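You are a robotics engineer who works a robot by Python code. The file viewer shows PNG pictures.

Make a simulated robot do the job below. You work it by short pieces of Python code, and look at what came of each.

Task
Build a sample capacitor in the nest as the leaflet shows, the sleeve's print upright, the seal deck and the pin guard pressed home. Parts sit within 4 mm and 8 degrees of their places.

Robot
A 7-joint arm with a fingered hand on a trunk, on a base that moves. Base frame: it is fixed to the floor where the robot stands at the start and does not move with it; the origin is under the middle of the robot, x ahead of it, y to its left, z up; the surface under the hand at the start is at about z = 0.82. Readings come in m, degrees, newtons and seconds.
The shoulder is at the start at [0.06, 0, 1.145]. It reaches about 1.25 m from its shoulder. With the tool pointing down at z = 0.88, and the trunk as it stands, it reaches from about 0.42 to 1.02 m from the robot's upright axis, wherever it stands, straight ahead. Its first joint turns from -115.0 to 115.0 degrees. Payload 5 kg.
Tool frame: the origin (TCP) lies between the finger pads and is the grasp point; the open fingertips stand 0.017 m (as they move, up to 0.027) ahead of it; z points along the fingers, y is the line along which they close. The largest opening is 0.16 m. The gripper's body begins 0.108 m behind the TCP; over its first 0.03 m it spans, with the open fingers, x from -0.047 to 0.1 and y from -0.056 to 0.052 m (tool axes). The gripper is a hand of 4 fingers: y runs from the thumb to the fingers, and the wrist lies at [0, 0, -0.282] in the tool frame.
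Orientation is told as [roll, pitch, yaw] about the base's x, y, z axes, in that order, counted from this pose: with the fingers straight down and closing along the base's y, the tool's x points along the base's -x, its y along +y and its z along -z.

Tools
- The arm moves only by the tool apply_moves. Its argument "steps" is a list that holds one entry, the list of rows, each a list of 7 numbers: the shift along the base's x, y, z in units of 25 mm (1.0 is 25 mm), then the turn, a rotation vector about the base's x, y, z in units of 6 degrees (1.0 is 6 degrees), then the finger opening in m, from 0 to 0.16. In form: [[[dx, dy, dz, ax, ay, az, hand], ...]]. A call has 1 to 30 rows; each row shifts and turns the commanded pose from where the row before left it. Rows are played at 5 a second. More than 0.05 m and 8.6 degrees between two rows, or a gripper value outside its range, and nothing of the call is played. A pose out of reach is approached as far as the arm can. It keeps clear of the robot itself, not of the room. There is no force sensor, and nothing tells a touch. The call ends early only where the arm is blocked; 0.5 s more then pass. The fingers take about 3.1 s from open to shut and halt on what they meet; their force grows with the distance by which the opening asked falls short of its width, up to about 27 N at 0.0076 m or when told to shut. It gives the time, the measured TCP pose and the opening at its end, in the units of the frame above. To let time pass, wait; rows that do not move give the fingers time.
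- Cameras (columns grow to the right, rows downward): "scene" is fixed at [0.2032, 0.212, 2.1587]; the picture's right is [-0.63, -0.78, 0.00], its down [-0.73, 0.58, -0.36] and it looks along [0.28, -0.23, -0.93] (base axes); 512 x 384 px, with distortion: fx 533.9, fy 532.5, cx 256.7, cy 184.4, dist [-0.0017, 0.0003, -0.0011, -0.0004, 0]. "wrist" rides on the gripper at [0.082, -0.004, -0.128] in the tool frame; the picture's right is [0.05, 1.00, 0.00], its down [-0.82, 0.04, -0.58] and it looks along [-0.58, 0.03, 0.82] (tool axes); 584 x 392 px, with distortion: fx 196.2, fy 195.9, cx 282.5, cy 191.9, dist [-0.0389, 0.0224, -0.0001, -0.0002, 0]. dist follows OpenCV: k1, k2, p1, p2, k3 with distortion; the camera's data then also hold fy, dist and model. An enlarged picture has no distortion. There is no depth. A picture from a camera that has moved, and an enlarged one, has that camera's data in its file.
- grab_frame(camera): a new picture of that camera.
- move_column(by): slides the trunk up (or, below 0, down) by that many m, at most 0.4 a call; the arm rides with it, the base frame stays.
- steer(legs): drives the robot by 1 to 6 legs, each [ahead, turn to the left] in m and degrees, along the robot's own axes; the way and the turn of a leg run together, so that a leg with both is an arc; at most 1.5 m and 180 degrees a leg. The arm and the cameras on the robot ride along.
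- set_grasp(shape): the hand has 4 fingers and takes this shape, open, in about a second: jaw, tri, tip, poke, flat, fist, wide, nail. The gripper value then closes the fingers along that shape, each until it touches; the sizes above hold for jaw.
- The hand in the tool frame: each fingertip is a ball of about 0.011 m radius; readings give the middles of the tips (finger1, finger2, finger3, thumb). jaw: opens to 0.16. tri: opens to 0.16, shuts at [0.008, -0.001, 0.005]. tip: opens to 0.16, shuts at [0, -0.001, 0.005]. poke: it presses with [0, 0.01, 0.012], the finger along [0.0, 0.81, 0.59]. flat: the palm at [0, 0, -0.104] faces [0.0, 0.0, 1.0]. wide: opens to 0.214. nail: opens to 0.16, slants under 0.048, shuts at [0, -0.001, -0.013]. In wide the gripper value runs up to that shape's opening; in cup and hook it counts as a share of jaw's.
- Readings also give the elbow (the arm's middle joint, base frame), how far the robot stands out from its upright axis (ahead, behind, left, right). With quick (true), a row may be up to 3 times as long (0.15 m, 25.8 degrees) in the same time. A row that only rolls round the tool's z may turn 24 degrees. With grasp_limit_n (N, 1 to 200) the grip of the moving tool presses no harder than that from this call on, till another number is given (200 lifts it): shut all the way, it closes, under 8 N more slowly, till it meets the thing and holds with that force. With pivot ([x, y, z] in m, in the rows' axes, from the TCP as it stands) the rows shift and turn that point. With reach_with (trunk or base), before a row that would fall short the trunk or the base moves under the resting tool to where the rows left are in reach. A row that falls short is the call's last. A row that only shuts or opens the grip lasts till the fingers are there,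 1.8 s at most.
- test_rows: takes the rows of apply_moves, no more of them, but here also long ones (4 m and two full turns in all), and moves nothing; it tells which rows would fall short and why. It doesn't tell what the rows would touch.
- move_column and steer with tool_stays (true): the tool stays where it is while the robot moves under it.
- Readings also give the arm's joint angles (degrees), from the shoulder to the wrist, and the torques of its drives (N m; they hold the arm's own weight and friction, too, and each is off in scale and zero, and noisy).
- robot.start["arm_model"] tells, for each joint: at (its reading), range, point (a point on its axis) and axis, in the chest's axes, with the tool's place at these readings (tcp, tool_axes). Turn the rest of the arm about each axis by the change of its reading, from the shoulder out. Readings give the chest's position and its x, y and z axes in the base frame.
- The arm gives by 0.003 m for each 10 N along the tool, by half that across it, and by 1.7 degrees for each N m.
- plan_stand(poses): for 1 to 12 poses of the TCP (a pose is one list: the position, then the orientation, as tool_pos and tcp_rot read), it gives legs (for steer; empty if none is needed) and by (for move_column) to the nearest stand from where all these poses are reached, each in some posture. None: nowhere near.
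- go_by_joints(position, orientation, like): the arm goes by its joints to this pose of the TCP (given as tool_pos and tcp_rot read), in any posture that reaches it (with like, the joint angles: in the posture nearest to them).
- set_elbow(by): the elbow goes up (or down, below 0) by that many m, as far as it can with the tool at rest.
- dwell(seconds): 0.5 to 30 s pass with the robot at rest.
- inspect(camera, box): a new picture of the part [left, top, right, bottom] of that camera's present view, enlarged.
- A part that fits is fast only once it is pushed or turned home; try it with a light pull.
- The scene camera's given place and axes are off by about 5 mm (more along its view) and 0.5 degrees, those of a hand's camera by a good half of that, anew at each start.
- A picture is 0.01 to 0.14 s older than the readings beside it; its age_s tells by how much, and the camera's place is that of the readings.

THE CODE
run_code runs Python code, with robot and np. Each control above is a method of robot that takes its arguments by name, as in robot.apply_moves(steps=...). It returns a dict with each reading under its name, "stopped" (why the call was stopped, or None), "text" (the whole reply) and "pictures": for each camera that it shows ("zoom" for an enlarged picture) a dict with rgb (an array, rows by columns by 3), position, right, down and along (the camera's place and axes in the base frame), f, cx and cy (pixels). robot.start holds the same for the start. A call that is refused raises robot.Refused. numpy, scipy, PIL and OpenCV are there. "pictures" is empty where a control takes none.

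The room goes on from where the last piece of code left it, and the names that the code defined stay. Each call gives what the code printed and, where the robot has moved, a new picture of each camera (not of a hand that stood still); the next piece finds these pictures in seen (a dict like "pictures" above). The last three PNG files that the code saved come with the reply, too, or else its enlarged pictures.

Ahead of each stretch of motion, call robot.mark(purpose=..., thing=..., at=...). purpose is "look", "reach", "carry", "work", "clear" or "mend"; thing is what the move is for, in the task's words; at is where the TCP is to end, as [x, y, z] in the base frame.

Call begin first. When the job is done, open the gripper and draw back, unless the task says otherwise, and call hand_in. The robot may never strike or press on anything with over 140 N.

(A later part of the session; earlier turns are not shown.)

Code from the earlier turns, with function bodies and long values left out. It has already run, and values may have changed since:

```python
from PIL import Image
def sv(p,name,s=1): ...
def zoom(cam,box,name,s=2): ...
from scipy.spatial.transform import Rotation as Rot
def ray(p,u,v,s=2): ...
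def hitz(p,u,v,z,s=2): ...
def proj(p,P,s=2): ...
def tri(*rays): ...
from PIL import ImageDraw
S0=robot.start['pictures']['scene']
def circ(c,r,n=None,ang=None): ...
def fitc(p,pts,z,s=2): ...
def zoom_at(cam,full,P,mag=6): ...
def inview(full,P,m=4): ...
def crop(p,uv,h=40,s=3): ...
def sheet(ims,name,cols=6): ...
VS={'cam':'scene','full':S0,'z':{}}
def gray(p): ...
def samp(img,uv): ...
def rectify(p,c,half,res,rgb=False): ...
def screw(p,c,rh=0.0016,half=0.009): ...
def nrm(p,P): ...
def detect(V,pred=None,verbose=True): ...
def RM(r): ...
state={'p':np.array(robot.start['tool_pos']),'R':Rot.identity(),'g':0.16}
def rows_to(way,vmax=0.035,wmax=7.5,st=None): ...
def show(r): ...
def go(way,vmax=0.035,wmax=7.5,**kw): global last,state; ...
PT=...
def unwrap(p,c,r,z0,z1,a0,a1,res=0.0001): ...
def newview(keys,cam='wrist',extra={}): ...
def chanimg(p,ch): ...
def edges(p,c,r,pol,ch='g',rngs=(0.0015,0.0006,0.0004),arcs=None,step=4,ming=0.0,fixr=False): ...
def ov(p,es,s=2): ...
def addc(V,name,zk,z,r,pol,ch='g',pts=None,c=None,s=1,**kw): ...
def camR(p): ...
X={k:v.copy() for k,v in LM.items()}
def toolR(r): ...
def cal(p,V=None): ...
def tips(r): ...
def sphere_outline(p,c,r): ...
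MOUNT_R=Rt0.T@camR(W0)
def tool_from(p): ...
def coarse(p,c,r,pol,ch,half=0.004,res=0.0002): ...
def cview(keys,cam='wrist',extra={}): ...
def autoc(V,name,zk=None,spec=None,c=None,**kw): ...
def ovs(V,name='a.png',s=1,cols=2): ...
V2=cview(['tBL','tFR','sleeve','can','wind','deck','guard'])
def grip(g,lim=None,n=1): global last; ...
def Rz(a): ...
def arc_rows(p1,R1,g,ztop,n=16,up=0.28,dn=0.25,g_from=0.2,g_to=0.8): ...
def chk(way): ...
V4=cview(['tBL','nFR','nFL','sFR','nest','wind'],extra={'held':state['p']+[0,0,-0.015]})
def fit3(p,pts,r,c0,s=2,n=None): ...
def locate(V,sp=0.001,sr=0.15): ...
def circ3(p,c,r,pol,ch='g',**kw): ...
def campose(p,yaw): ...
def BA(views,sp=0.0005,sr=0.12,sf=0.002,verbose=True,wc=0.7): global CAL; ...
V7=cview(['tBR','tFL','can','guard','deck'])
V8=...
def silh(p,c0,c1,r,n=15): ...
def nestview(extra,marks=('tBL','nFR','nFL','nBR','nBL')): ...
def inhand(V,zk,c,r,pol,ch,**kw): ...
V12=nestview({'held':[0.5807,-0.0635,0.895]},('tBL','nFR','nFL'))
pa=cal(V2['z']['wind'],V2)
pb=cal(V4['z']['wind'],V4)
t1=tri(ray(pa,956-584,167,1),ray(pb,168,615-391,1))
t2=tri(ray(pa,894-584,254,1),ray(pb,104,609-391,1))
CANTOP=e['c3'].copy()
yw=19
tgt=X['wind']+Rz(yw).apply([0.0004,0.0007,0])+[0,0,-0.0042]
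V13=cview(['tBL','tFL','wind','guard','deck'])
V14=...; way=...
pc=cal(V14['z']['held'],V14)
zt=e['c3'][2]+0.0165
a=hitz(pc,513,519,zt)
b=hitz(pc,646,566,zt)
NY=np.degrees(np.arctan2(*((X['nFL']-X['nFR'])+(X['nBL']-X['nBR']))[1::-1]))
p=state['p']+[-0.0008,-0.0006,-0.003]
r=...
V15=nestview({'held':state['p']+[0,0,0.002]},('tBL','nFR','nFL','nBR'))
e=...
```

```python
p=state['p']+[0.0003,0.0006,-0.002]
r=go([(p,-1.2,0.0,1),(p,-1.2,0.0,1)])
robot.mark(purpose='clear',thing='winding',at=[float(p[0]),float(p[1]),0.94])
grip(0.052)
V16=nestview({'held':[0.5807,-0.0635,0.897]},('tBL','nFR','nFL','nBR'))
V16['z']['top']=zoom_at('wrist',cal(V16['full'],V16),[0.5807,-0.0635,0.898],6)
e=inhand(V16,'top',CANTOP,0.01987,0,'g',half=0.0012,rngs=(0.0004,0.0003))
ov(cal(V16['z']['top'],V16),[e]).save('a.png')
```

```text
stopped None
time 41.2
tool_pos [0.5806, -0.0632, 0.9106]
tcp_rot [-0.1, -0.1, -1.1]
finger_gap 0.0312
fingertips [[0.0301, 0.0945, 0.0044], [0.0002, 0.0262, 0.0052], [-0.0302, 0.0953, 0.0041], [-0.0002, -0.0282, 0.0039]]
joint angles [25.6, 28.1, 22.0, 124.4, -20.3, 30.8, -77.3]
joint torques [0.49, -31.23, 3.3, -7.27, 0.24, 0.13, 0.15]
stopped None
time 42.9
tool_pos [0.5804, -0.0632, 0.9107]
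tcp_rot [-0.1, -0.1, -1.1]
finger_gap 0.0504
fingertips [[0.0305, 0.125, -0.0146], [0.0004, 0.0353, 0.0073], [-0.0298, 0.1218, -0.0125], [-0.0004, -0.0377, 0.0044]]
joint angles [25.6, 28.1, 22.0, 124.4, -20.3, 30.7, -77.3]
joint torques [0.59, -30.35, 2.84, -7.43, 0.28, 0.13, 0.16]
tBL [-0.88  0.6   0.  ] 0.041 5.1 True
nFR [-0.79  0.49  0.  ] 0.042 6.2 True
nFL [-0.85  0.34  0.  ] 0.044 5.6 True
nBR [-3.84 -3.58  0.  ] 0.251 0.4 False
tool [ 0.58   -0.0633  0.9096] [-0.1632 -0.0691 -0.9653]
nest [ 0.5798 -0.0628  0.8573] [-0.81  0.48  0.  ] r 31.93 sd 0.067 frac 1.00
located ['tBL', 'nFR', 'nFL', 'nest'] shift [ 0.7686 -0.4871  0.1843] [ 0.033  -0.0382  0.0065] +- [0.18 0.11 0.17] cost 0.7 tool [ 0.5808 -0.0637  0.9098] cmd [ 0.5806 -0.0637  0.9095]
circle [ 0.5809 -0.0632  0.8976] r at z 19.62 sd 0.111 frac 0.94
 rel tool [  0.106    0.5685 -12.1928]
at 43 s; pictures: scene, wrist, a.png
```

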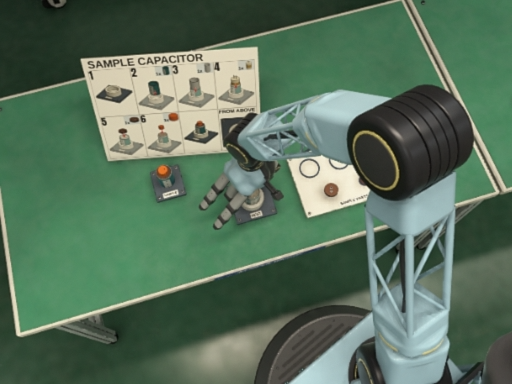

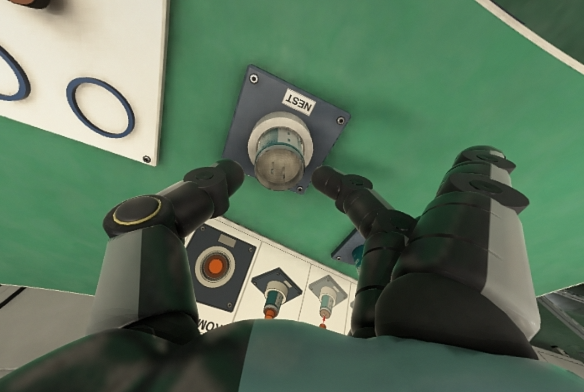

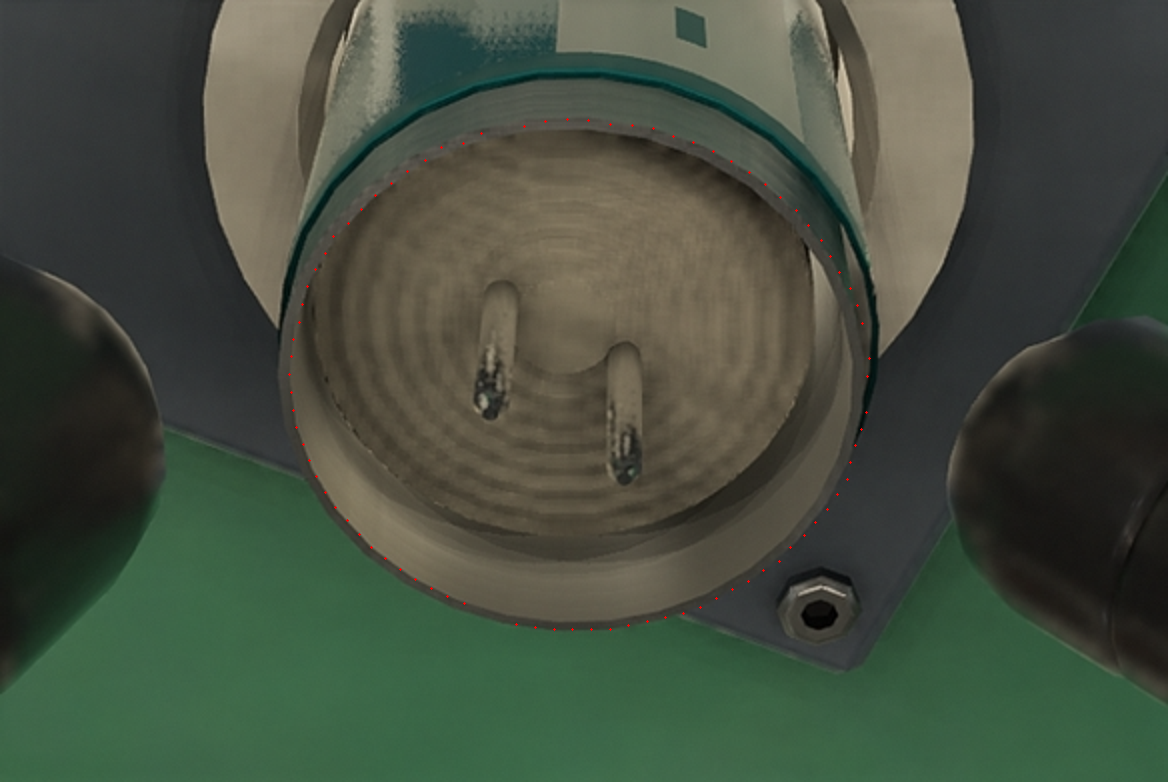

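```python
pc=cal(V16['z']['top'],V16)
e=circ3(pc,[0.5805,-0.0637,0.8993],0.01908,-1,'g',half=0.001,rngs=(0.0004,0.0003),arcs=[(-100,100)]); print(e['c'])
e2=edges(pc,[0.5803,-0.0637,0.8993],0.01987,0,'g',rngs=(0.0003,0.0002)); print(e2['c'],e2['r'],e2['frac'])
wp=[(314,320),(345,420),(420,495),(565,537),(700,505),(790,415),(813,320)]
print('wind',fit3(pc,wp,0.0179,[0.58,-0.064,0.89]))
for z in(0.8895,0.8905,0.8915,0.8925):
    q,_=fitc(pc,wp,z); a=hitz(pc,490,411,z+0.0165);b=hitz(pc,625,477,z+0.0165); print(z,q,(a+b)/2,np.linalg.norm(a-b),np.degrees(np.arctan2(*(b-a)[1::-1])))
ov(pc,[e,e2]).save('a.png')
DK=(X['dh1']+X['dh2'])/2; print('deck',DK,X['deck'],np.degrees(np.arctan2(*(X['dh1']-X['dh2'])[1::-1])))
GD=(X['gh1']+X['gh2'])/2; print('guard',GD,np.degrees(np.arctan2(*(X['gh1']-X['gh2'])[1::-1])))
unwrap(cal(V7['z']['deck'],V7),DK,0.0187,0.83,0.86,180,330).save('b.png')
unwrap(cal(V2['z']['guard'],V2),GD,0.012,0.828,0.857,0,150,0.00005).save('c.png')
```

```text
circle [ 0.5797 -0.0638  0.8995] r at z 19.11 sd 0.029 frac 1.00
[ 0.5798 -0.0638  0.8993]
[ 0.58   -0.0637  0.8993] 0.01985267009590552 1.0
wind (array([ 0.5801, -0.0645,  0.8896]), np.float64(0.060513420283253544))
0.8895 [ 0.5802 -0.0645  0.0179] [ 0.58   -0.0645  0.906 ] 0.010146982535530256 62.485460133941075
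0.8905 [ 0.5796 -0.0644  0.0178] [ 0.5794 -0.0644  0.907 ] 0.010069777985754712 62.4854601339412
0.8915 [ 0.5791 -0.0644  0.0177] [ 0.5788 -0.0644  0.908 ] 0.00999257343597918 62.485460133941366
0.8925 [ 0.5786 -0.0644  0.0175] [ 0.5782 -0.0644  0.909 ] 0.009915368886203636 62.48546013394151
deck [ 0.467  -0.24    0.8546] [ 0.4669 -0.24    0.8539] 141.84482251242306
guard [ 0.436  -0.3339  0.8524] 38.38369028561769
at 43 s; pictures: a.png, b.png, c.png
```

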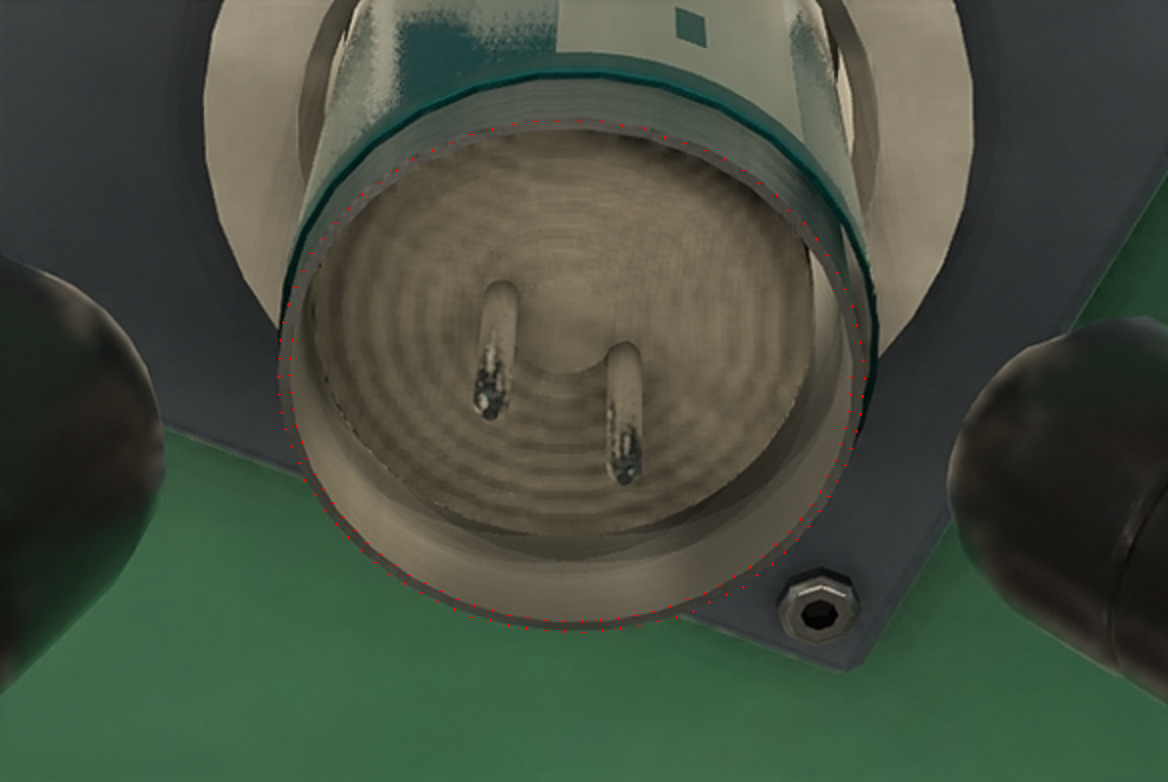

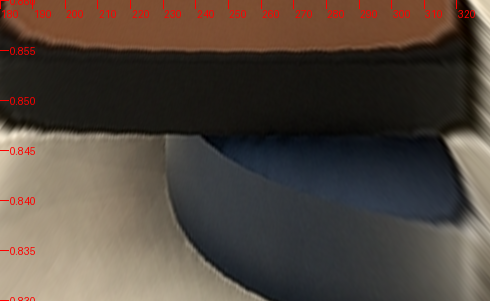

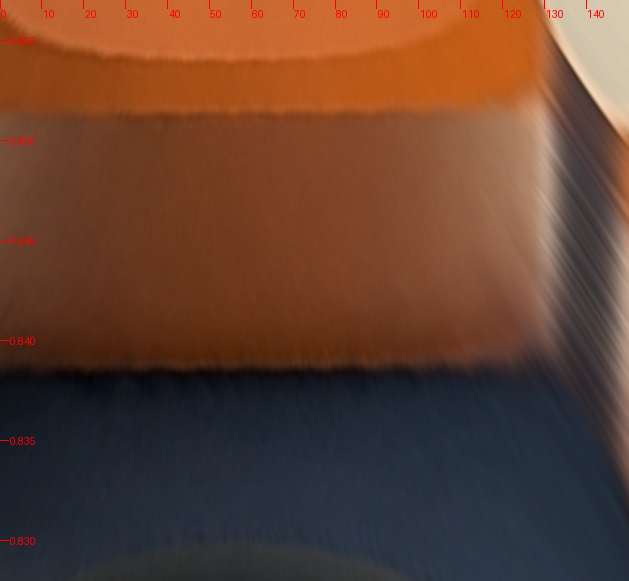

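```python
def intool(V,zk,uv,s=2):
    pc=cal(V['z'][zk],V); Rt=V['pose'][0]@Rot.from_rotvec(CAL['wrist'][3:6]).as_matrix().T@MOUNT_R.T
    o,d=ray(pc,*uv,s); o=Rt.T@(o-V['tool']); d=Rt.T@d; return (o-d*o[0]/d[0])*1000
print('open V16',intool(V16,'top',(164,455)),intool(V16,'top',(948,478)))
print('open V13',intool(V13,'wind',(311,315)),intool(V13,'wind',(867,335)))
print('open V12',intool(V12,'held',(234,425)),intool(V12,'held',(912,455)))
print('patch V8',intool(V8,'held',(347,447)),intool(V8,'held',(803,462)))
print('patch V4',intool(V4,'held',(319,470)),intool(V4,'held',(805,484)))
p=zoom_at('wrist',cal(V16['full'],V16),V16['tool']+[0,-0.037,-0.004],6);q=zoom_at('wrist',cal(V16['full'],V16),V16['tool']+[0,0.036,-0.004],6)
t,eu=tool_from(p); ims=[]
for pp,c in((p,[0,-0.0375,0.0042]),(q,[0,0.0353,0.0061])):
    pc=cal(pp,V16); im=None
    P=lambda dz:V16['tool']+toolR({'tcp_rot':eu})@(np.array(c)-[0,0,dz])
    im=ov(pc,[sphere_outline(pc,P(0),0.011)],2); d=ImageDraw.Draw(im)
    for u,v in proj(pc,sphere_outline(pc,P(0.004),0.011),2): d.ellipse([u-1,v-1,u+1,v+1],fill='yellow')
    ims.append(im.crop((250,100,950,700)))
sheet(ims,'a.png',2)
rows,_=rows_to([([0.467,-0.24,0.93],-38,0.05),([0.467,-0.24,0.852],-38,0.05),([0.467,-0.24,0.93],-38,0.05),([0.58,-0.064,0.93],72,0.05),([0.58,-0.064,0.905],72,0.05)],0.1,30)
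print(robot.test_rows(steps=[rows])['text'])
```

```text
open V16 [  0.     -26.2495   1.3381] [ 0.     25.1227  3.0767]
open V13 [  0.     -25.2379   2.9492] [ 0.     23.7494  3.9989]
open V12 [  0.     -27.4583   2.015 ] [ 0.     25.7387  2.2867]
patch V8 [  0.     -18.5407   0.9249] [ 0.     17.1095  1.8775]
patch V4 [  0.     -19.8873   0.3453] [ 0.     18.0161  1.6501]
every row is in reach
fingertips at the last pose, as now bent (base frame): [[0.451, -0.054, 0.92], [0.545, -0.053, 0.898], [0.472, 0.002, 0.917], [0.615, -0.076, 0.901]]
at 43 s; pictures: scene, wrist, a.png
```

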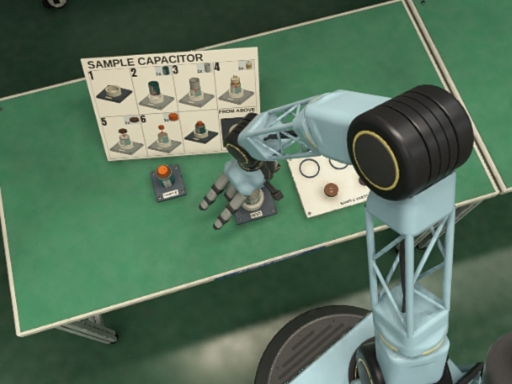

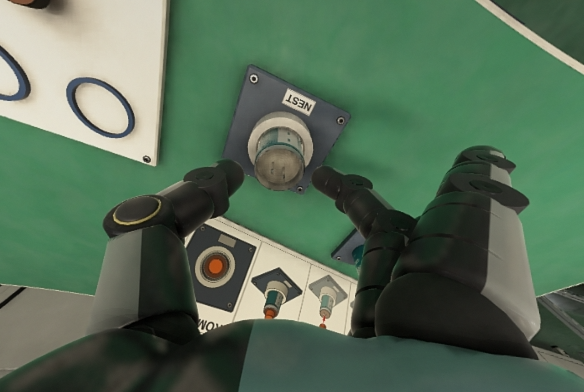

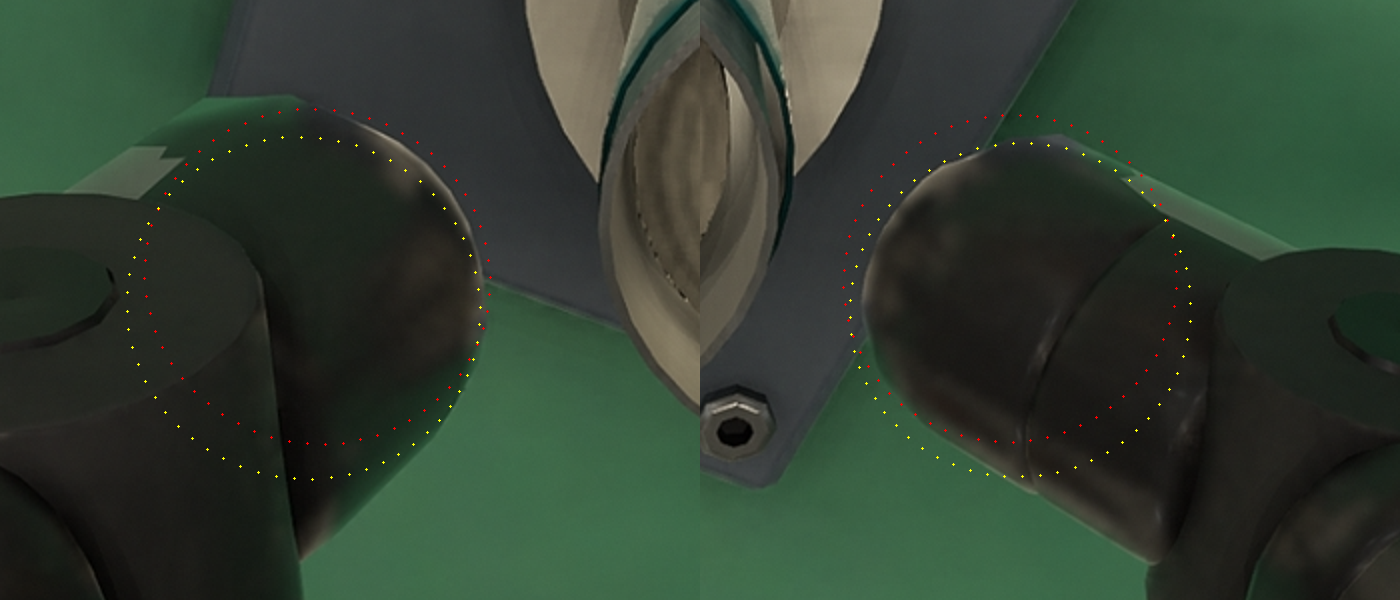

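```python
MOUTH=np.array([0.5799,-0.0638,0.8993])
yw=-38.2; tgt=np.array([*DK[:2],0.8532])+Rz(yw).apply([0.0003,0.0006,0]); print(tgt)
robot.mark(purpose='reach',thing='seal deck',at=[float(x) for x in tgt])
way=arc_rows(tgt+[0,0,0.03],yw,0.052,0.94,n=13,up=0.28,dn=0.35)[:-1]+[(tgt+[0,0,0.024],yw,0.052),(tgt+[0,0,0.011],yw,0.052),(tgt+[0,0,0.003],yw,0.052),(tgt,yw,0.052),(tgt,yw,0.052)]
r=go(way,0.049,8.5)
V17=cview(['tBL','tFL','tFR','tBR','guard','deck']); V17['cmd']=(state['p'].copy(),state['R'])
for k in('gh1','gh2','dh1','dh2'): autoc(V17,k)
locate(V17); sv(V17['z']['deck'],'a.png',2)
print('rel',Rz(-yw).apply(DK-V17['tool'])*1000)
ps=cal(zoom_at('scene',S0,[0.58,-0.0635,0.88]),VS); Image.fromarray(ps['rgb']).crop((176,90,346,290)).resize((850,1000),Image.BICUBIC).save('b.png'); PS1=ps
```

```text
[ 0.4676 -0.2397  0.8532]
stopped None
time 46.5
tool_pos [0.4677, -0.2401, 0.8538]
tcp_rot [-0.3, 0.2, -38.1]
finger_gap 0.0505
fingertips [[0.0305, 0.125, -0.0146], [0.0004, 0.0353, 0.0073], [-0.0299, 0.1252, -0.0152], [-0.0003, -0.0396, 0.004]]
joint angles [38.3, 30.0, 9.0, 131.6, -14.0, 19.5, -69.1]
joint torques [0.25, -31.17, 1.31, -5.35, 0.27, 0.07, 0.12]
tBL [-3.26 -2.    0.  ] 0.318 3.4 False
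tFL [-0.77  0.64  0.  ] 0.042 6.4 True
tFR [-0.38  2.12  0.  ] 0.049 5.1 True
tBR [-4.19  1.55  0.  ] 0.266 0.2 False
tool [ 0.4681 -0.2392  0.852 ] [ -0.1324   0.3431 -37.9833]
gh1 [ 0.4387 -0.3287  0.8524] [-1.14  2.05  0.  ] r 1.19 sd 0.111 frac 0.88
gh2 [ 0.4335 -0.3377  0.8524] [ 1.49 -0.76  0.  ] r 1.37 sd 0.112 frac 0.88
dh1 [ 0.4622 -0.2358  0.8547] [-0.89  1.14  0.  ] r 1.60 sd 0.017 frac 1.00
dh2 [ 0.47   -0.2419  0.8546] [-0.96  1.18  0.  ] r 1.61 sd 0.021 frac 1.00
located ['tFL', 'tFR', 'gh1', 'gh2', 'dh1', 'dh2'] shift [ 0.5351 -0.8423  0.8591] [-0.0232 -0.061   0.0392] +- [0.06 0.05 0.13] cost 74.4 tool [ 0.4686 -0.24    0.8529] cmd [ 0.4676 -0.2397  0.8532]
rel [-1.2491 -0.9932  1.79  ]
at 47 s; pictures: scene, wrist, a.png, b.png
```

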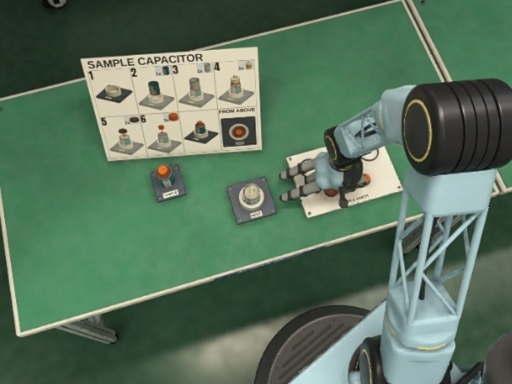

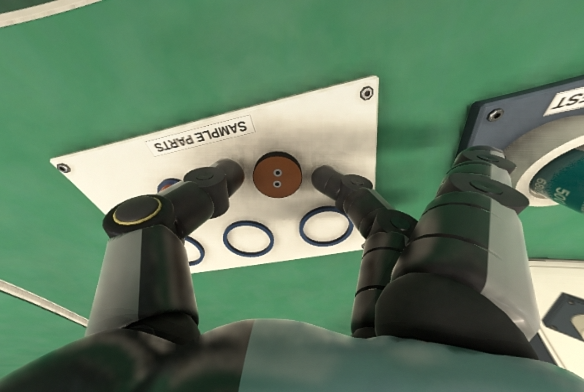

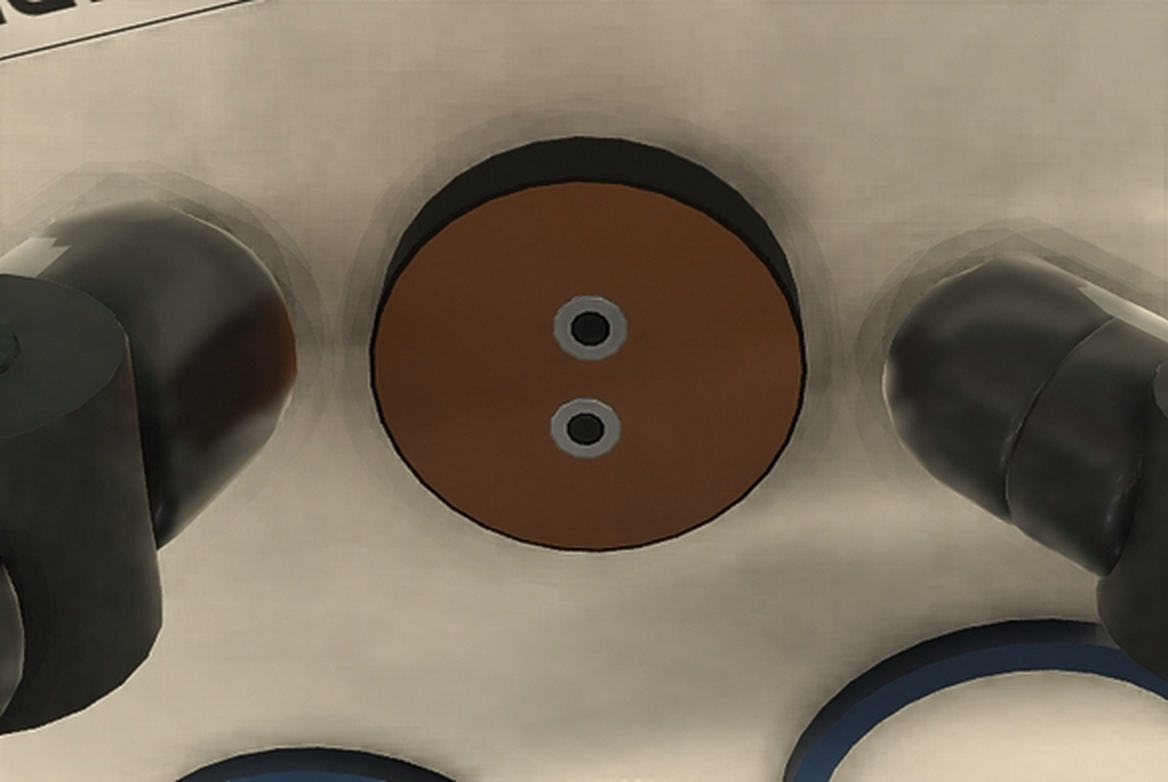

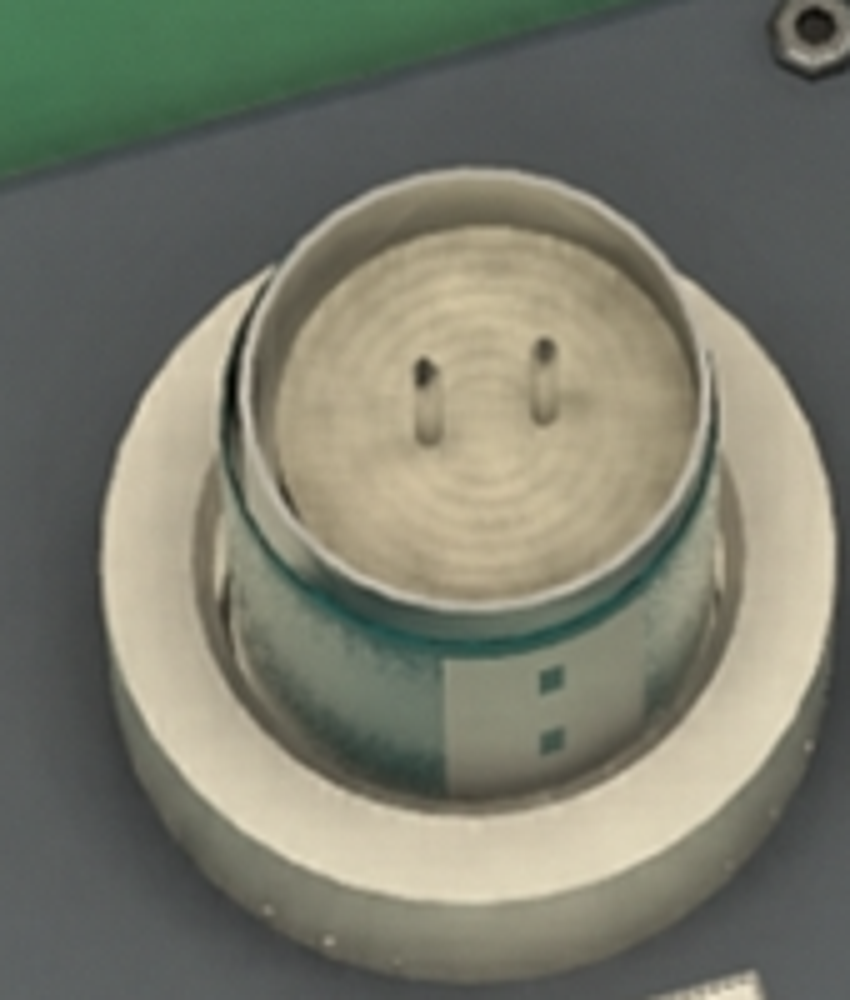

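```python
V17['circ'].pop('gh1');V17['circ'].pop('gh2')
V17['z']['nFR']=zoom_at('wrist',cal(V17['full'],V17),X['nFR']); pc=cal(V17['z']['nFR'],V17); c,rr,sd,sc=screw(pc,X['nFR'],half=0.006); print((c-X['nFR'])*1000,sd,sc)
if sd<0.12: V17['obs']['nFR']=nrm(pc,c)[0]
locate(V17); print('rel',Rz(-yw).apply(DK-V17['tool'])*1000)
print(intool(V17,'deck',(297,355)),intool(V17,'deck',(881,372)))
pc=cal(V16['z']['top'],V16)
f=lambda u,v:((u+0.5)/5-0.5+176,(v+0.5)/5-0.5+90)
A=tri(ray(pc,490,412),ray(PS1,*f(545,345),1)); B=tri(ray(pc,625,478),ray(PS1,*f(424,365),1)); print(A,B)
a=hitz(PS1,*f(545,345),0.906,1);b=hitz(PS1,*f(424,365),0.906,1); print((a+b)/2,np.degrees(np.arctan2(*(b-a)[1::-1])))
e=edges(PS1,MOUTH,0.01987,-1,'g',rngs=(0.0006,0.0004)); print(e['c'],e['r'],e['frac'])
```

```text
[0.1899 0.1314 0.    ] 0.0508658213584723 6.218560345332627
located ['tFL', 'tFR', 'nFR', 'dh1', 'dh2'] shift [ 0.5995 -0.8651  0.6877] [-0.0135  0.0449  0.0413] +- [0.05 0.05 0.1 ] cost 1.5 tool [ 0.4687 -0.24    0.8527] cmd [ 0.4676 -0.2397  0.8532]
rel [-1.3138 -1.0151  1.9614]
[  0.     -26.343    2.0722] [ 0.     24.9683  3.8456]
(array([ 0.5768, -0.0689,  0.9076]), [0.0, 0.0]) (array([ 0.582 , -0.06  ,  0.9068]), [0.0, 0.0])
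[ 0.5798 -0.0648  0.906 ] 61.63810290469112
[ 0.5799 -0.0638  0.8993] 0.020006258227945484 0.9444444444444444
at 47 s; pictures: 234_zoom.png
```

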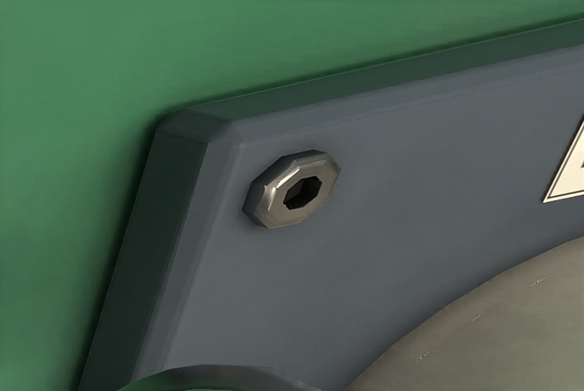

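```python
p=state['p']+Rz(yw).apply([-0.0010,-0.0003,0.0005])
r=go([(p,yw,0.047,1),(p,yw,0.043,1)])
r=grip(0.0,8)
V18=cview(['tFL','tFR','nFR','deck']); V18['cmd']=(state['p'].copy(),state['R'])
locate(V18); sv(V18['z']['deck'],'a.png',2)
def holes(V,zk,c,ang,r,ch):
    pc=cal(V['z'][zk],V); out=[]
    for s in(-1,1):
        c0=np.array(c)+s*0.005*np.array([np.cos(np.radians(ang)),np.sin(np.radians(ang)),0])
        e=edges(pc,coarse(pc,c0,r,1,ch,half=0.0025,res=0.0001),r,1,ch,rngs=(0.0005,0.0003),step=15); out.append(e)
    a,b=out[0]['c'],out[1]['c']; m=(a+b)/2; an=np.degrees(np.arctan2(*(b-a)[1::-1]))
    print('holes mid',m,'sep %.2f ang %.1f'%(np.linalg.norm(a-b)*1000,an),[round(e['sd'],3) for e in out]); return m,an,out
m,an,_=holes(V18,'deck',DK,141.8,0.0016,'g'); print('rel',Rz(-yw).apply(m-V18['tool'])*1000)
```

```text
stopped None
time 47.6
tool_pos [0.466, -0.2386, 0.8536]
tcp_rot [-0.3, 0.2, -38.1]
finger_gap 0.0414
fingertips [[0.0309, 0.124, -0.0143], [-0.0001, 0.0305, 0.0059], [-0.0301, 0.1203, -0.0102], [0.0001, -0.0347, 0.0038]]
joint angles [38.3, 29.8, 9.0, 131.7, -14.0, 19.5, -69.1]
joint torques [1.19, -29.93, 1.39, -5.46, 0.29, 0.2, 0.08]
stopped None
time 48.9
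tool_pos [0.466, -0.2386, 0.8535]
tcp_rot [-0.3, 0.2, -38.1]
finger_gap 0.0335
fingertips [[0.0298, 0.1124, -0.0046], [-0.0006, 0.0273, 0.0057], [-0.0307, 0.1096, -0.0017], [-0.0002, -0.0281, 0.0042]]
joint angles [38.2, 29.9, 9.0, 131.7, -14.0, 19.5, -69.1]
joint torques [1.01, -30.23, 1.42, -5.61, 0.28, 0.16, 0.08]
tFL [-0.03  0.02  0.  ] 0.042 6.4 True
tFR [0.28 2.56 0.  ] 0.054 5.2 True
nFR [-0.38 -0.73  0.  ] 0.047 6.0 True
tool [ 0.4678 -0.2387  0.8523] [ -0.1846   0.3412 -38.0991]
located ['tFL', 'tFR', 'nFR'] shift [-0.1636 -0.2738  1.2622] [-0.0283  0.0283  0.142 ] +- [0.07 0.09 0.1 ] cost 1.3 tool [ 0.4676 -0.239   0.8536] cmd [ 0.4666 -0.2393  0.8537]
holes mid [ 0.4676 -0.2396  0.8546] sep 10.04 ang 141.9 [np.float64(0.023), np.float64(0.021)]
rel [ 0.3262 -0.4948  1.0884]
at 49 s; pictures: scene, wrist, a.png
```

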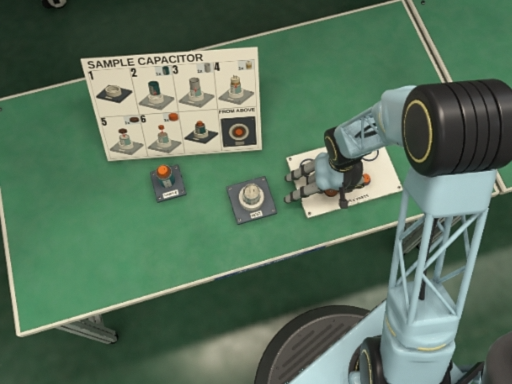

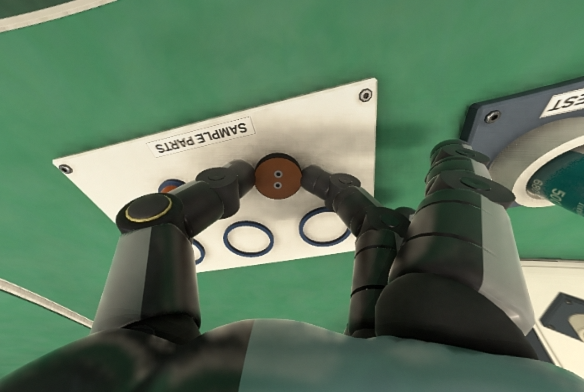

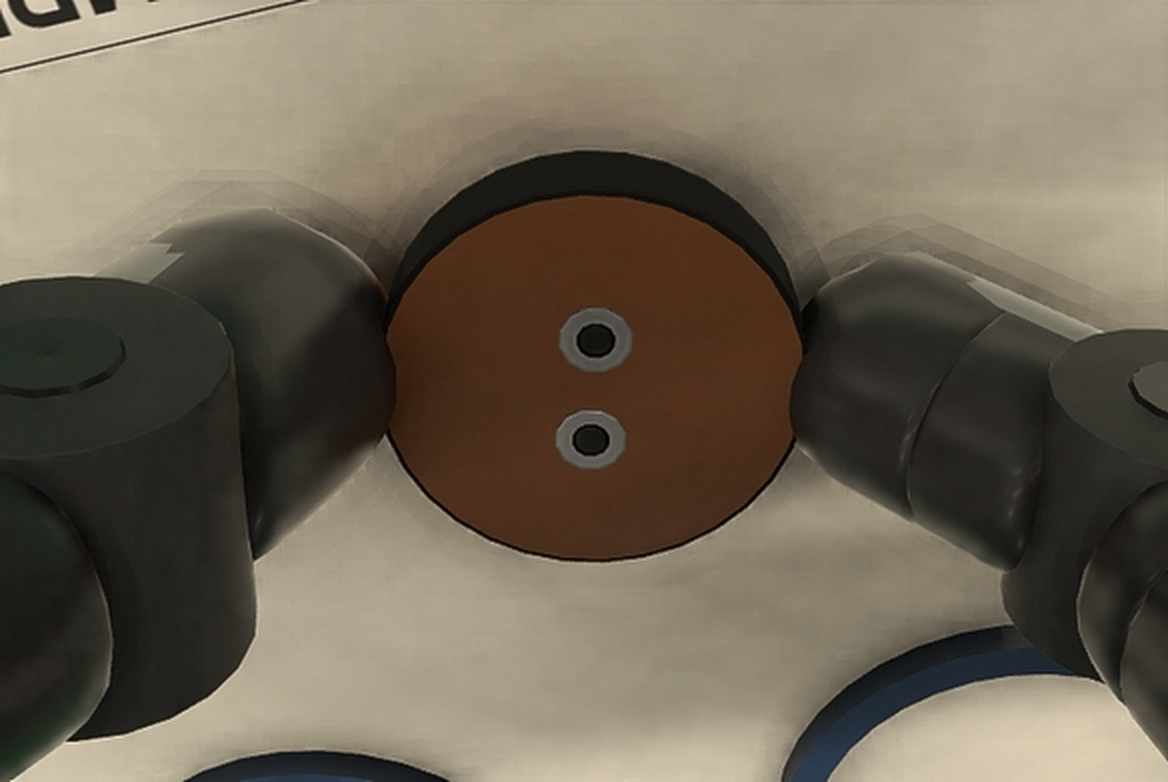

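```python
robot.mark(purpose='carry',thing='seal deck',at=[0.5795,-0.0645,0.9095])
way=arc_rows([0.5795,-0.0648,0.9175],62.3,0.0,0.948,n=21,up=0.26,dn=0.22); way.append(way[-1]); chk(way)
r=go(way,0.049,8.5)
V19=nestview({'held':state['p']+[0,0,-0.006]},('tBL','tFL','nFR','nFL','nBR','nBL','sFR','sFL'))
yw=62.3
m,an,hs=holes(V19,'held',V19['tool']+Rz(yw).apply([0.00033,-0.0005,0.0011]),yw,0.0016,'g'); print('rel',Rz(-yw).apply(m-V19['tool'])*1000)
sv(V19['z']['held'],'a.png',2)
```

```text
22 22 max 25.43304061840468 7.133289683352832
[ 0.4666 -0.2393  0.862 ] [  0.    0.  -38.2] 0.0
[ 0.4666 -0.2393  0.8824] [  0.    0.  -38.2] 0.0
[ 0.4666 -0.2393  0.9078] [  0.    0.  -37.2] 0.0
[ 0.4667 -0.2393  0.9314] [  0.   0. -33.] 0.0
[ 0.4686 -0.2362  0.9461] [  0.    0.  -28.1] 0.0
[ 0.4732 -0.2292  0.948 ] [  0.    0.  -22.6] 0.0
[ 0.4799 -0.2188  0.948 ] [  0.    0.  -16.5] 0.0
[ 0.4884 -0.2057  0.948 ] [  0.    0.  -10.1] 0.0
[ 0.4982 -0.1906  0.948 ] [ 0.   0.  -3.3] 0.0
[ 0.5089 -0.174   0.948 ] [0.  0.  3.7] 0.0
[ 0.5202 -0.1566  0.948 ] [ 0.   0.  10.8] 0.0
[ 0.5315 -0.139   0.948 ] [ 0.  0. 18.] 0.0
[ 0.5426 -0.1219  0.948 ] [ 0.  0. 25.] 0.0
[ 0.5529 -0.1059  0.948 ] [ 0.   0.  31.9] 0.0
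[ 0.5621 -0.0917  0.948 ] [ 0.   0.  38.5] 0.0
[ 0.5698 -0.0799  0.948 ] [ 0.   0.  44.7] 0.0
[ 0.5755 -0.0711  0.9465] [ 0.   0.  50.4] 0.0
[ 0.5788 -0.0659  0.9394] [ 0.   0.  55.5] 0.0
[ 0.5795 -0.0648  0.9297] [ 0.  0. 60.] 0.0
[ 0.5795 -0.0648  0.9212] [ 0.   0.  62.3] 0.0
[ 0.5795 -0.0648  0.9175] [ 0.   0.  62.3] 0.0
[ 0.5795 -0.0648  0.9175] [ 0.   0.  62.3] 0.0
stopped None
time 53.9
tool_pos [0.5784, -0.0654, 0.9178]
tcp_rot [0.3, 0.1, 62.4]
finger_gap 0.0331
fingertips [[0.0298, 0.0954, 0.0046], [-0.0006, 0.0273, 0.0057], [-0.0301, 0.0945, 0.0039], [-0.0002, -0.0281, 0.0042]]
joint angles [38.0, 30.6, 36.8, 124.2, -32.2, 35.0, -130.3]
joint torques [1.01, -29.72, 5.01, -7.36, 0.23, 0.3, 0.18]
nFR [-0.95  0.25  0.  ] 0.042 3.1 True
nFL [1.78 4.76 0.  ] 0.242 1.0 False
nBR [-1.33  0.6   0.  ] 0.045 4.0 True
nBL [ 3.82 -3.82  0.  ] 0.262 0.6 False
sFR [-1.67 -0.29  0.  ] 0.063 4.6 True
sFL [-1.72 -0.61  0.  ] 0.065 4.0 True
tool [ 0.5772 -0.0649  0.9164] [ 0.1393  0.1292 62.4595]
nest [ 0.5794 -0.0631  0.8573] [-1.28  0.19  0.  ] r 31.79 sd 0.068 frac 1.00
located ['nFR', 'nBR', 'sFR', 'sFL', 'nest'] shift [ 1.1634 -0.5014  0.9314] [-0.0047  0.0747  0.022 ] +- [0.14 0.12 0.18] cost 3.1 tool [ 0.5783 -0.0654  0.9174] cmd [ 0.5795 -0.0648  0.9175]
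holes mid [ 0.5789 -0.0654  0.9185] sep 10.05 ang 62.2 [np.float64(0.022), np.float64(0.015)]
rel [ 0.2744 -0.4661  1.1   ]
at 54 s; pictures: scene, wrist, a.png
```

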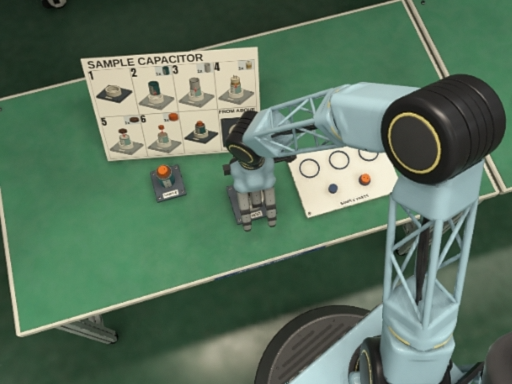

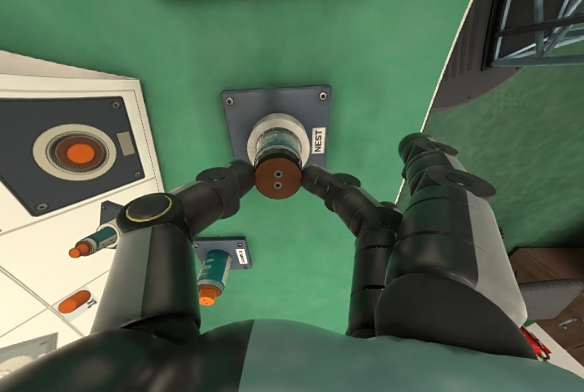

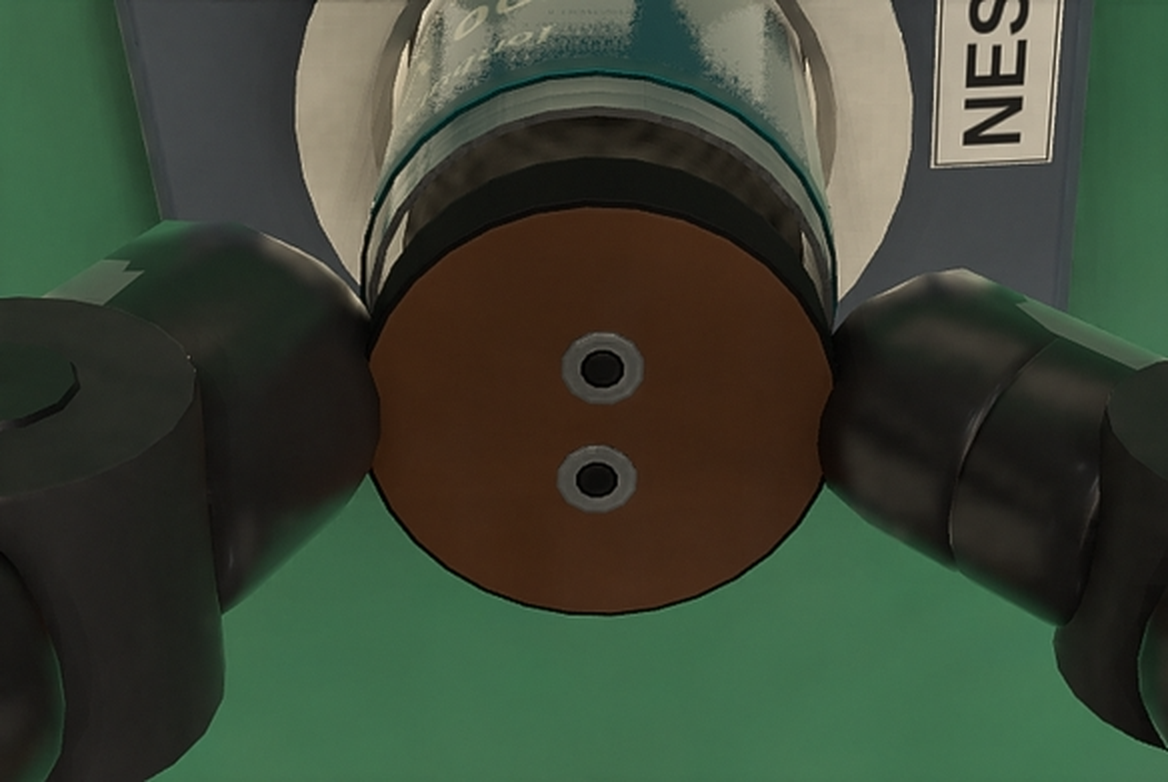

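```python
pc=cal(V19['z']['held'],V19)
e=edges(pc,MOUTH,0.01987,1,'g',rngs=(0.0006,0.0004),arcs=[(195,290)],step=3,fixr=True); print('can rim',e['c'],e['frac'],e['sd'])
SC=(X['sFR']+X['sFL']+X['sBR']+X['sBL'])/4
SAMP=cal(zoom_at('wrist',cal(V19['full'],V19),SC+[0.008,0,0.05],5),V19); sv(SAMP,'b.png',2)
p=state['p']+[0.0007,0.0007,-0.0025]
r=go([(p,yw,0.0,1),(p,yw,0.0,1)])
MK=('nFR','nBR','sFR','sFL')
def deckview():
    V=nestview({'held':state['p']+[0,0,-0.006]},MK); y=state['R'].as_euler('xyz',degrees=True)[2]
    m,an,hs=holes(V,'held',V['tool']+Rz(y).apply([0.0003,-0.0005,0.0011]),y,0.0016,'g'); print('rel',Rz(-y).apply(m-V['tool'])*1000)
    pc=cal(V['z']['held'],V); sv(pc,'a.png',2)
    e=edges(pc,MOUTH,0.01987,1,'g',rngs=(0.0006,0.0004),arcs=[(y+135,y+228)],step=3,fixr=True); print('can rim',e['c'],e['frac'],e['sd'])
    return V
V20=deckview()
```

```text
can rim [ 0.5799 -0.0639  0.8993] 1.0 0.03837065326597517
stopped None
time 54.6
tool_pos [0.5793, -0.0646, 0.9144]
tcp_rot [0.3, 0.1, 62.4]
finger_gap 0.0336
fingertips [[0.0304, 0.0943, 0.0047], [-0.0006, 0.0273, 0.0057], [-0.0301, 0.0945, 0.0039], [-0.0002, -0.0281, 0.0042]]
joint angles [37.6, 30.9, 36.5, 124.2, -32.4, 34.8, -130.0]
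joint torques [1.26, -29.94, 5.3, -7.22, 0.28, 0.15, 0.06]
nFR [-0.3   0.08  0.  ] 0.047 2.9 True
nBR [-0.23  0.2   0.  ] 0.039 3.8 True
sFR [-0.1   0.17  0.  ] 0.044 4.5 True
sFL [-0.03  0.14  0.  ] 0.081 4.2 True
tool [ 0.579  -0.0644  0.9153] [ 0.2275  0.1736 62.5343]
nest [ 0.5805 -0.063   0.8573] [-0.16  0.26  0.  ] r 32.06 sd 0.075 frac 0.95
located ['nFR', 'nBR', 'sFR', 'sFL', 'nest'] shift [ 0.2608 -0.1084 -0.2648] [0.0199 0.0021 0.0298] +- [0.14 0.12 0.18] cost 2.2 tool [ 0.5793 -0.0645  0.915 ] cmd [ 0.5802 -0.0641  0.915 ]
holes mid [ 0.5799 -0.0645  0.9161] sep 10.06 ang 62.3 [np.float64(0.024), np.float64(0.025)]
rel [ 0.3065 -0.5486  1.1   ]
can rim [ 0.5799 -0.064   0.8993] 1.0 0.03223274963234322
at 55 s; pictures: scene, wrist, b.png, a.png
```

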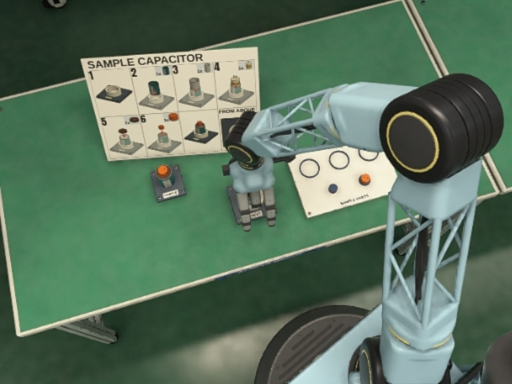

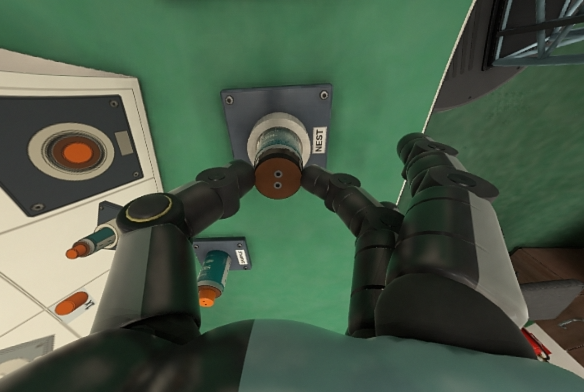

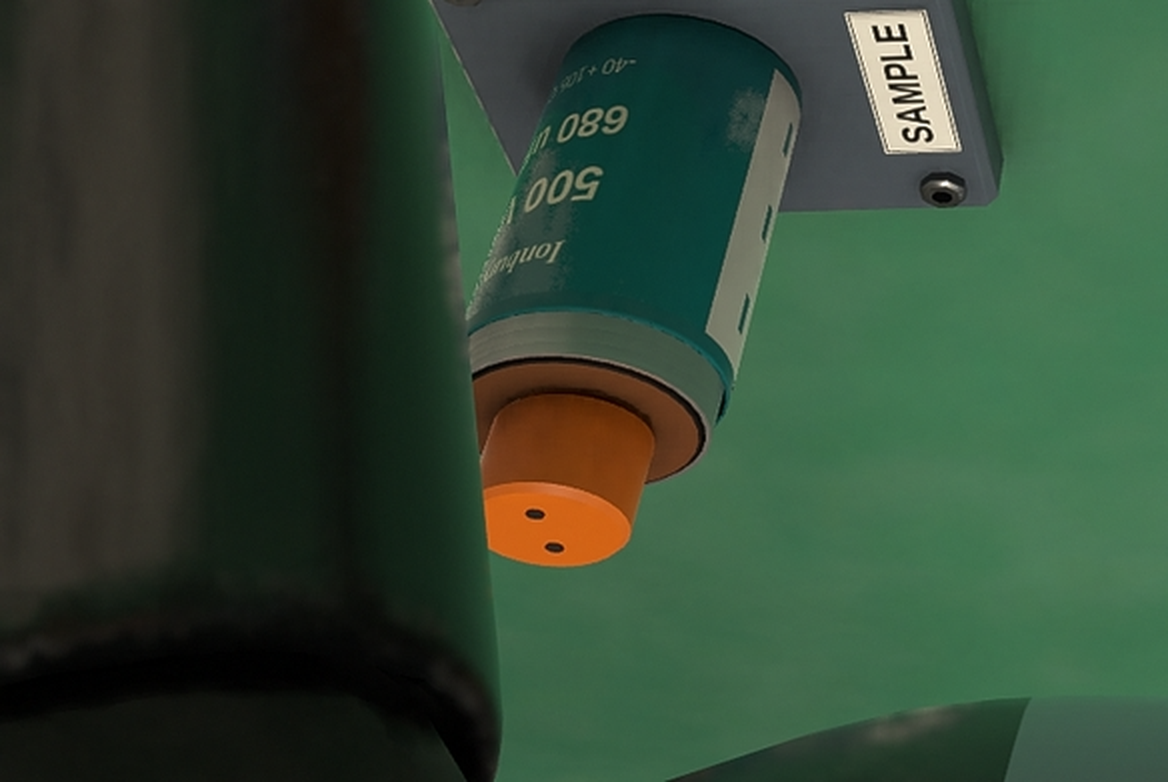

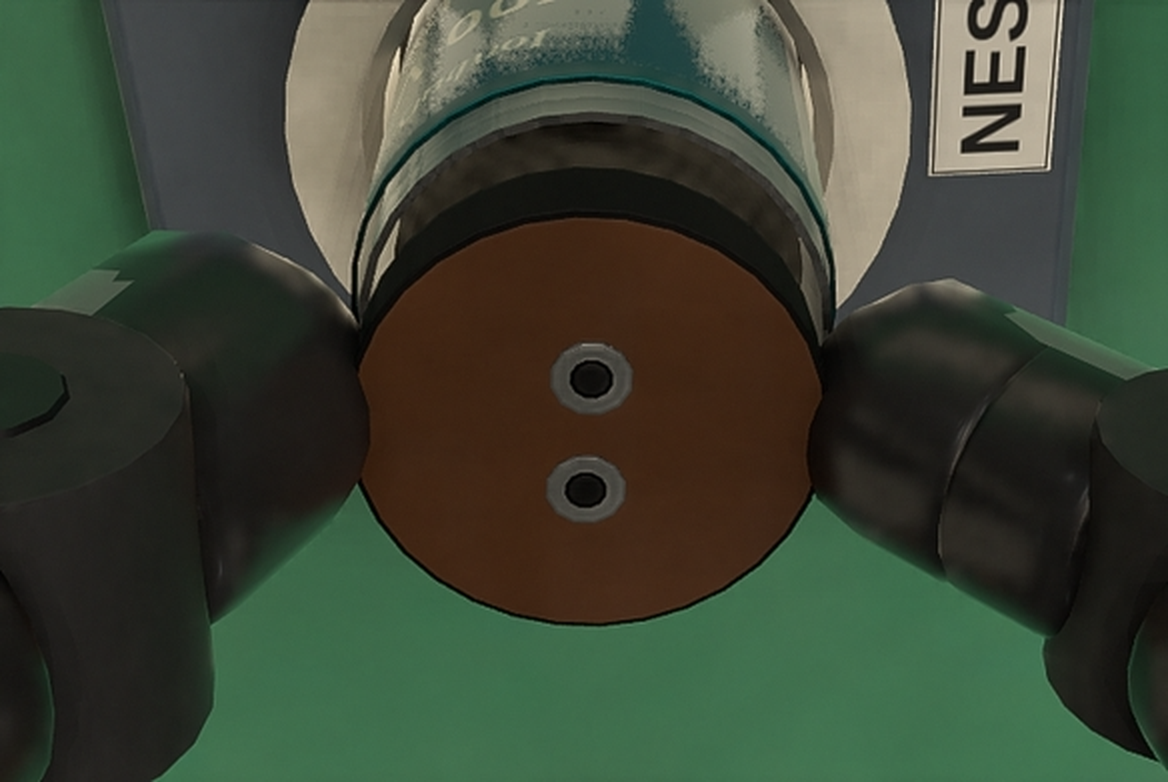

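```python
p=state['p']+[-0.0001,0.0,-0.0052]
r=go([(p,yw,0.0,3),(p,yw,0.0,1)])
V21=deckview()
```

```text
stopped None
time 55.4
tool_pos [0.5779, -0.0649, 0.909]
tcp_rot [0.3, 0.1, 62.4]
finger_gap 0.0336
fingertips [[0.0304, 0.0943, 0.0047], [-0.0006, 0.0273, 0.0057], [-0.0301, 0.0945, 0.0039], [-0.0002, -0.0281, 0.0042]]
joint angles [37.3, 31.3, 36.0, 124.4, -33.0, 34.2, -129.5]
joint torques [0.73, -29.38, 4.98, -6.58, 0.25, 0.28, 0.07]
nFR [-1.   -0.92  0.  ] 0.049 3.0 True
nBR [-1.18 -0.67  0.  ] 0.043 3.9 True
sFR [-1.43 -1.26  0.  ] 0.047 4.6 True
sFL [-1.55 -1.67  0.  ] 0.063 4.0 True
tool [ 0.5773 -0.0651  0.9096] [ 0.1449  0.1812 62.523 ]
nest [ 0.5795 -0.0642  0.8573] [-1.13 -0.89  0.  ] r 31.92 sd 0.065 frac 0.95
located ['nFR', 'nBR', 'sFR', 'sFL', 'nest'] shift [1.0896 0.7122 0.4257] [0.0492 0.0332 0.0178] +- [0.13 0.11 0.17] cost 2.8 tool [ 0.5784 -0.0644  0.91  ] cmd [ 0.5801 -0.0641  0.9098]
holes mid [ 0.5791 -0.0644  0.9111] sep 10.04 ang 62.3 [np.float64(0.026), np.float64(0.021)]
rel [ 0.3279 -0.564   1.1   ]
can rim [ 0.5799 -0.0639  0.8993] 1.0 0.03445140285916388
at 55 s; pictures: scene, wrist, a.png
```

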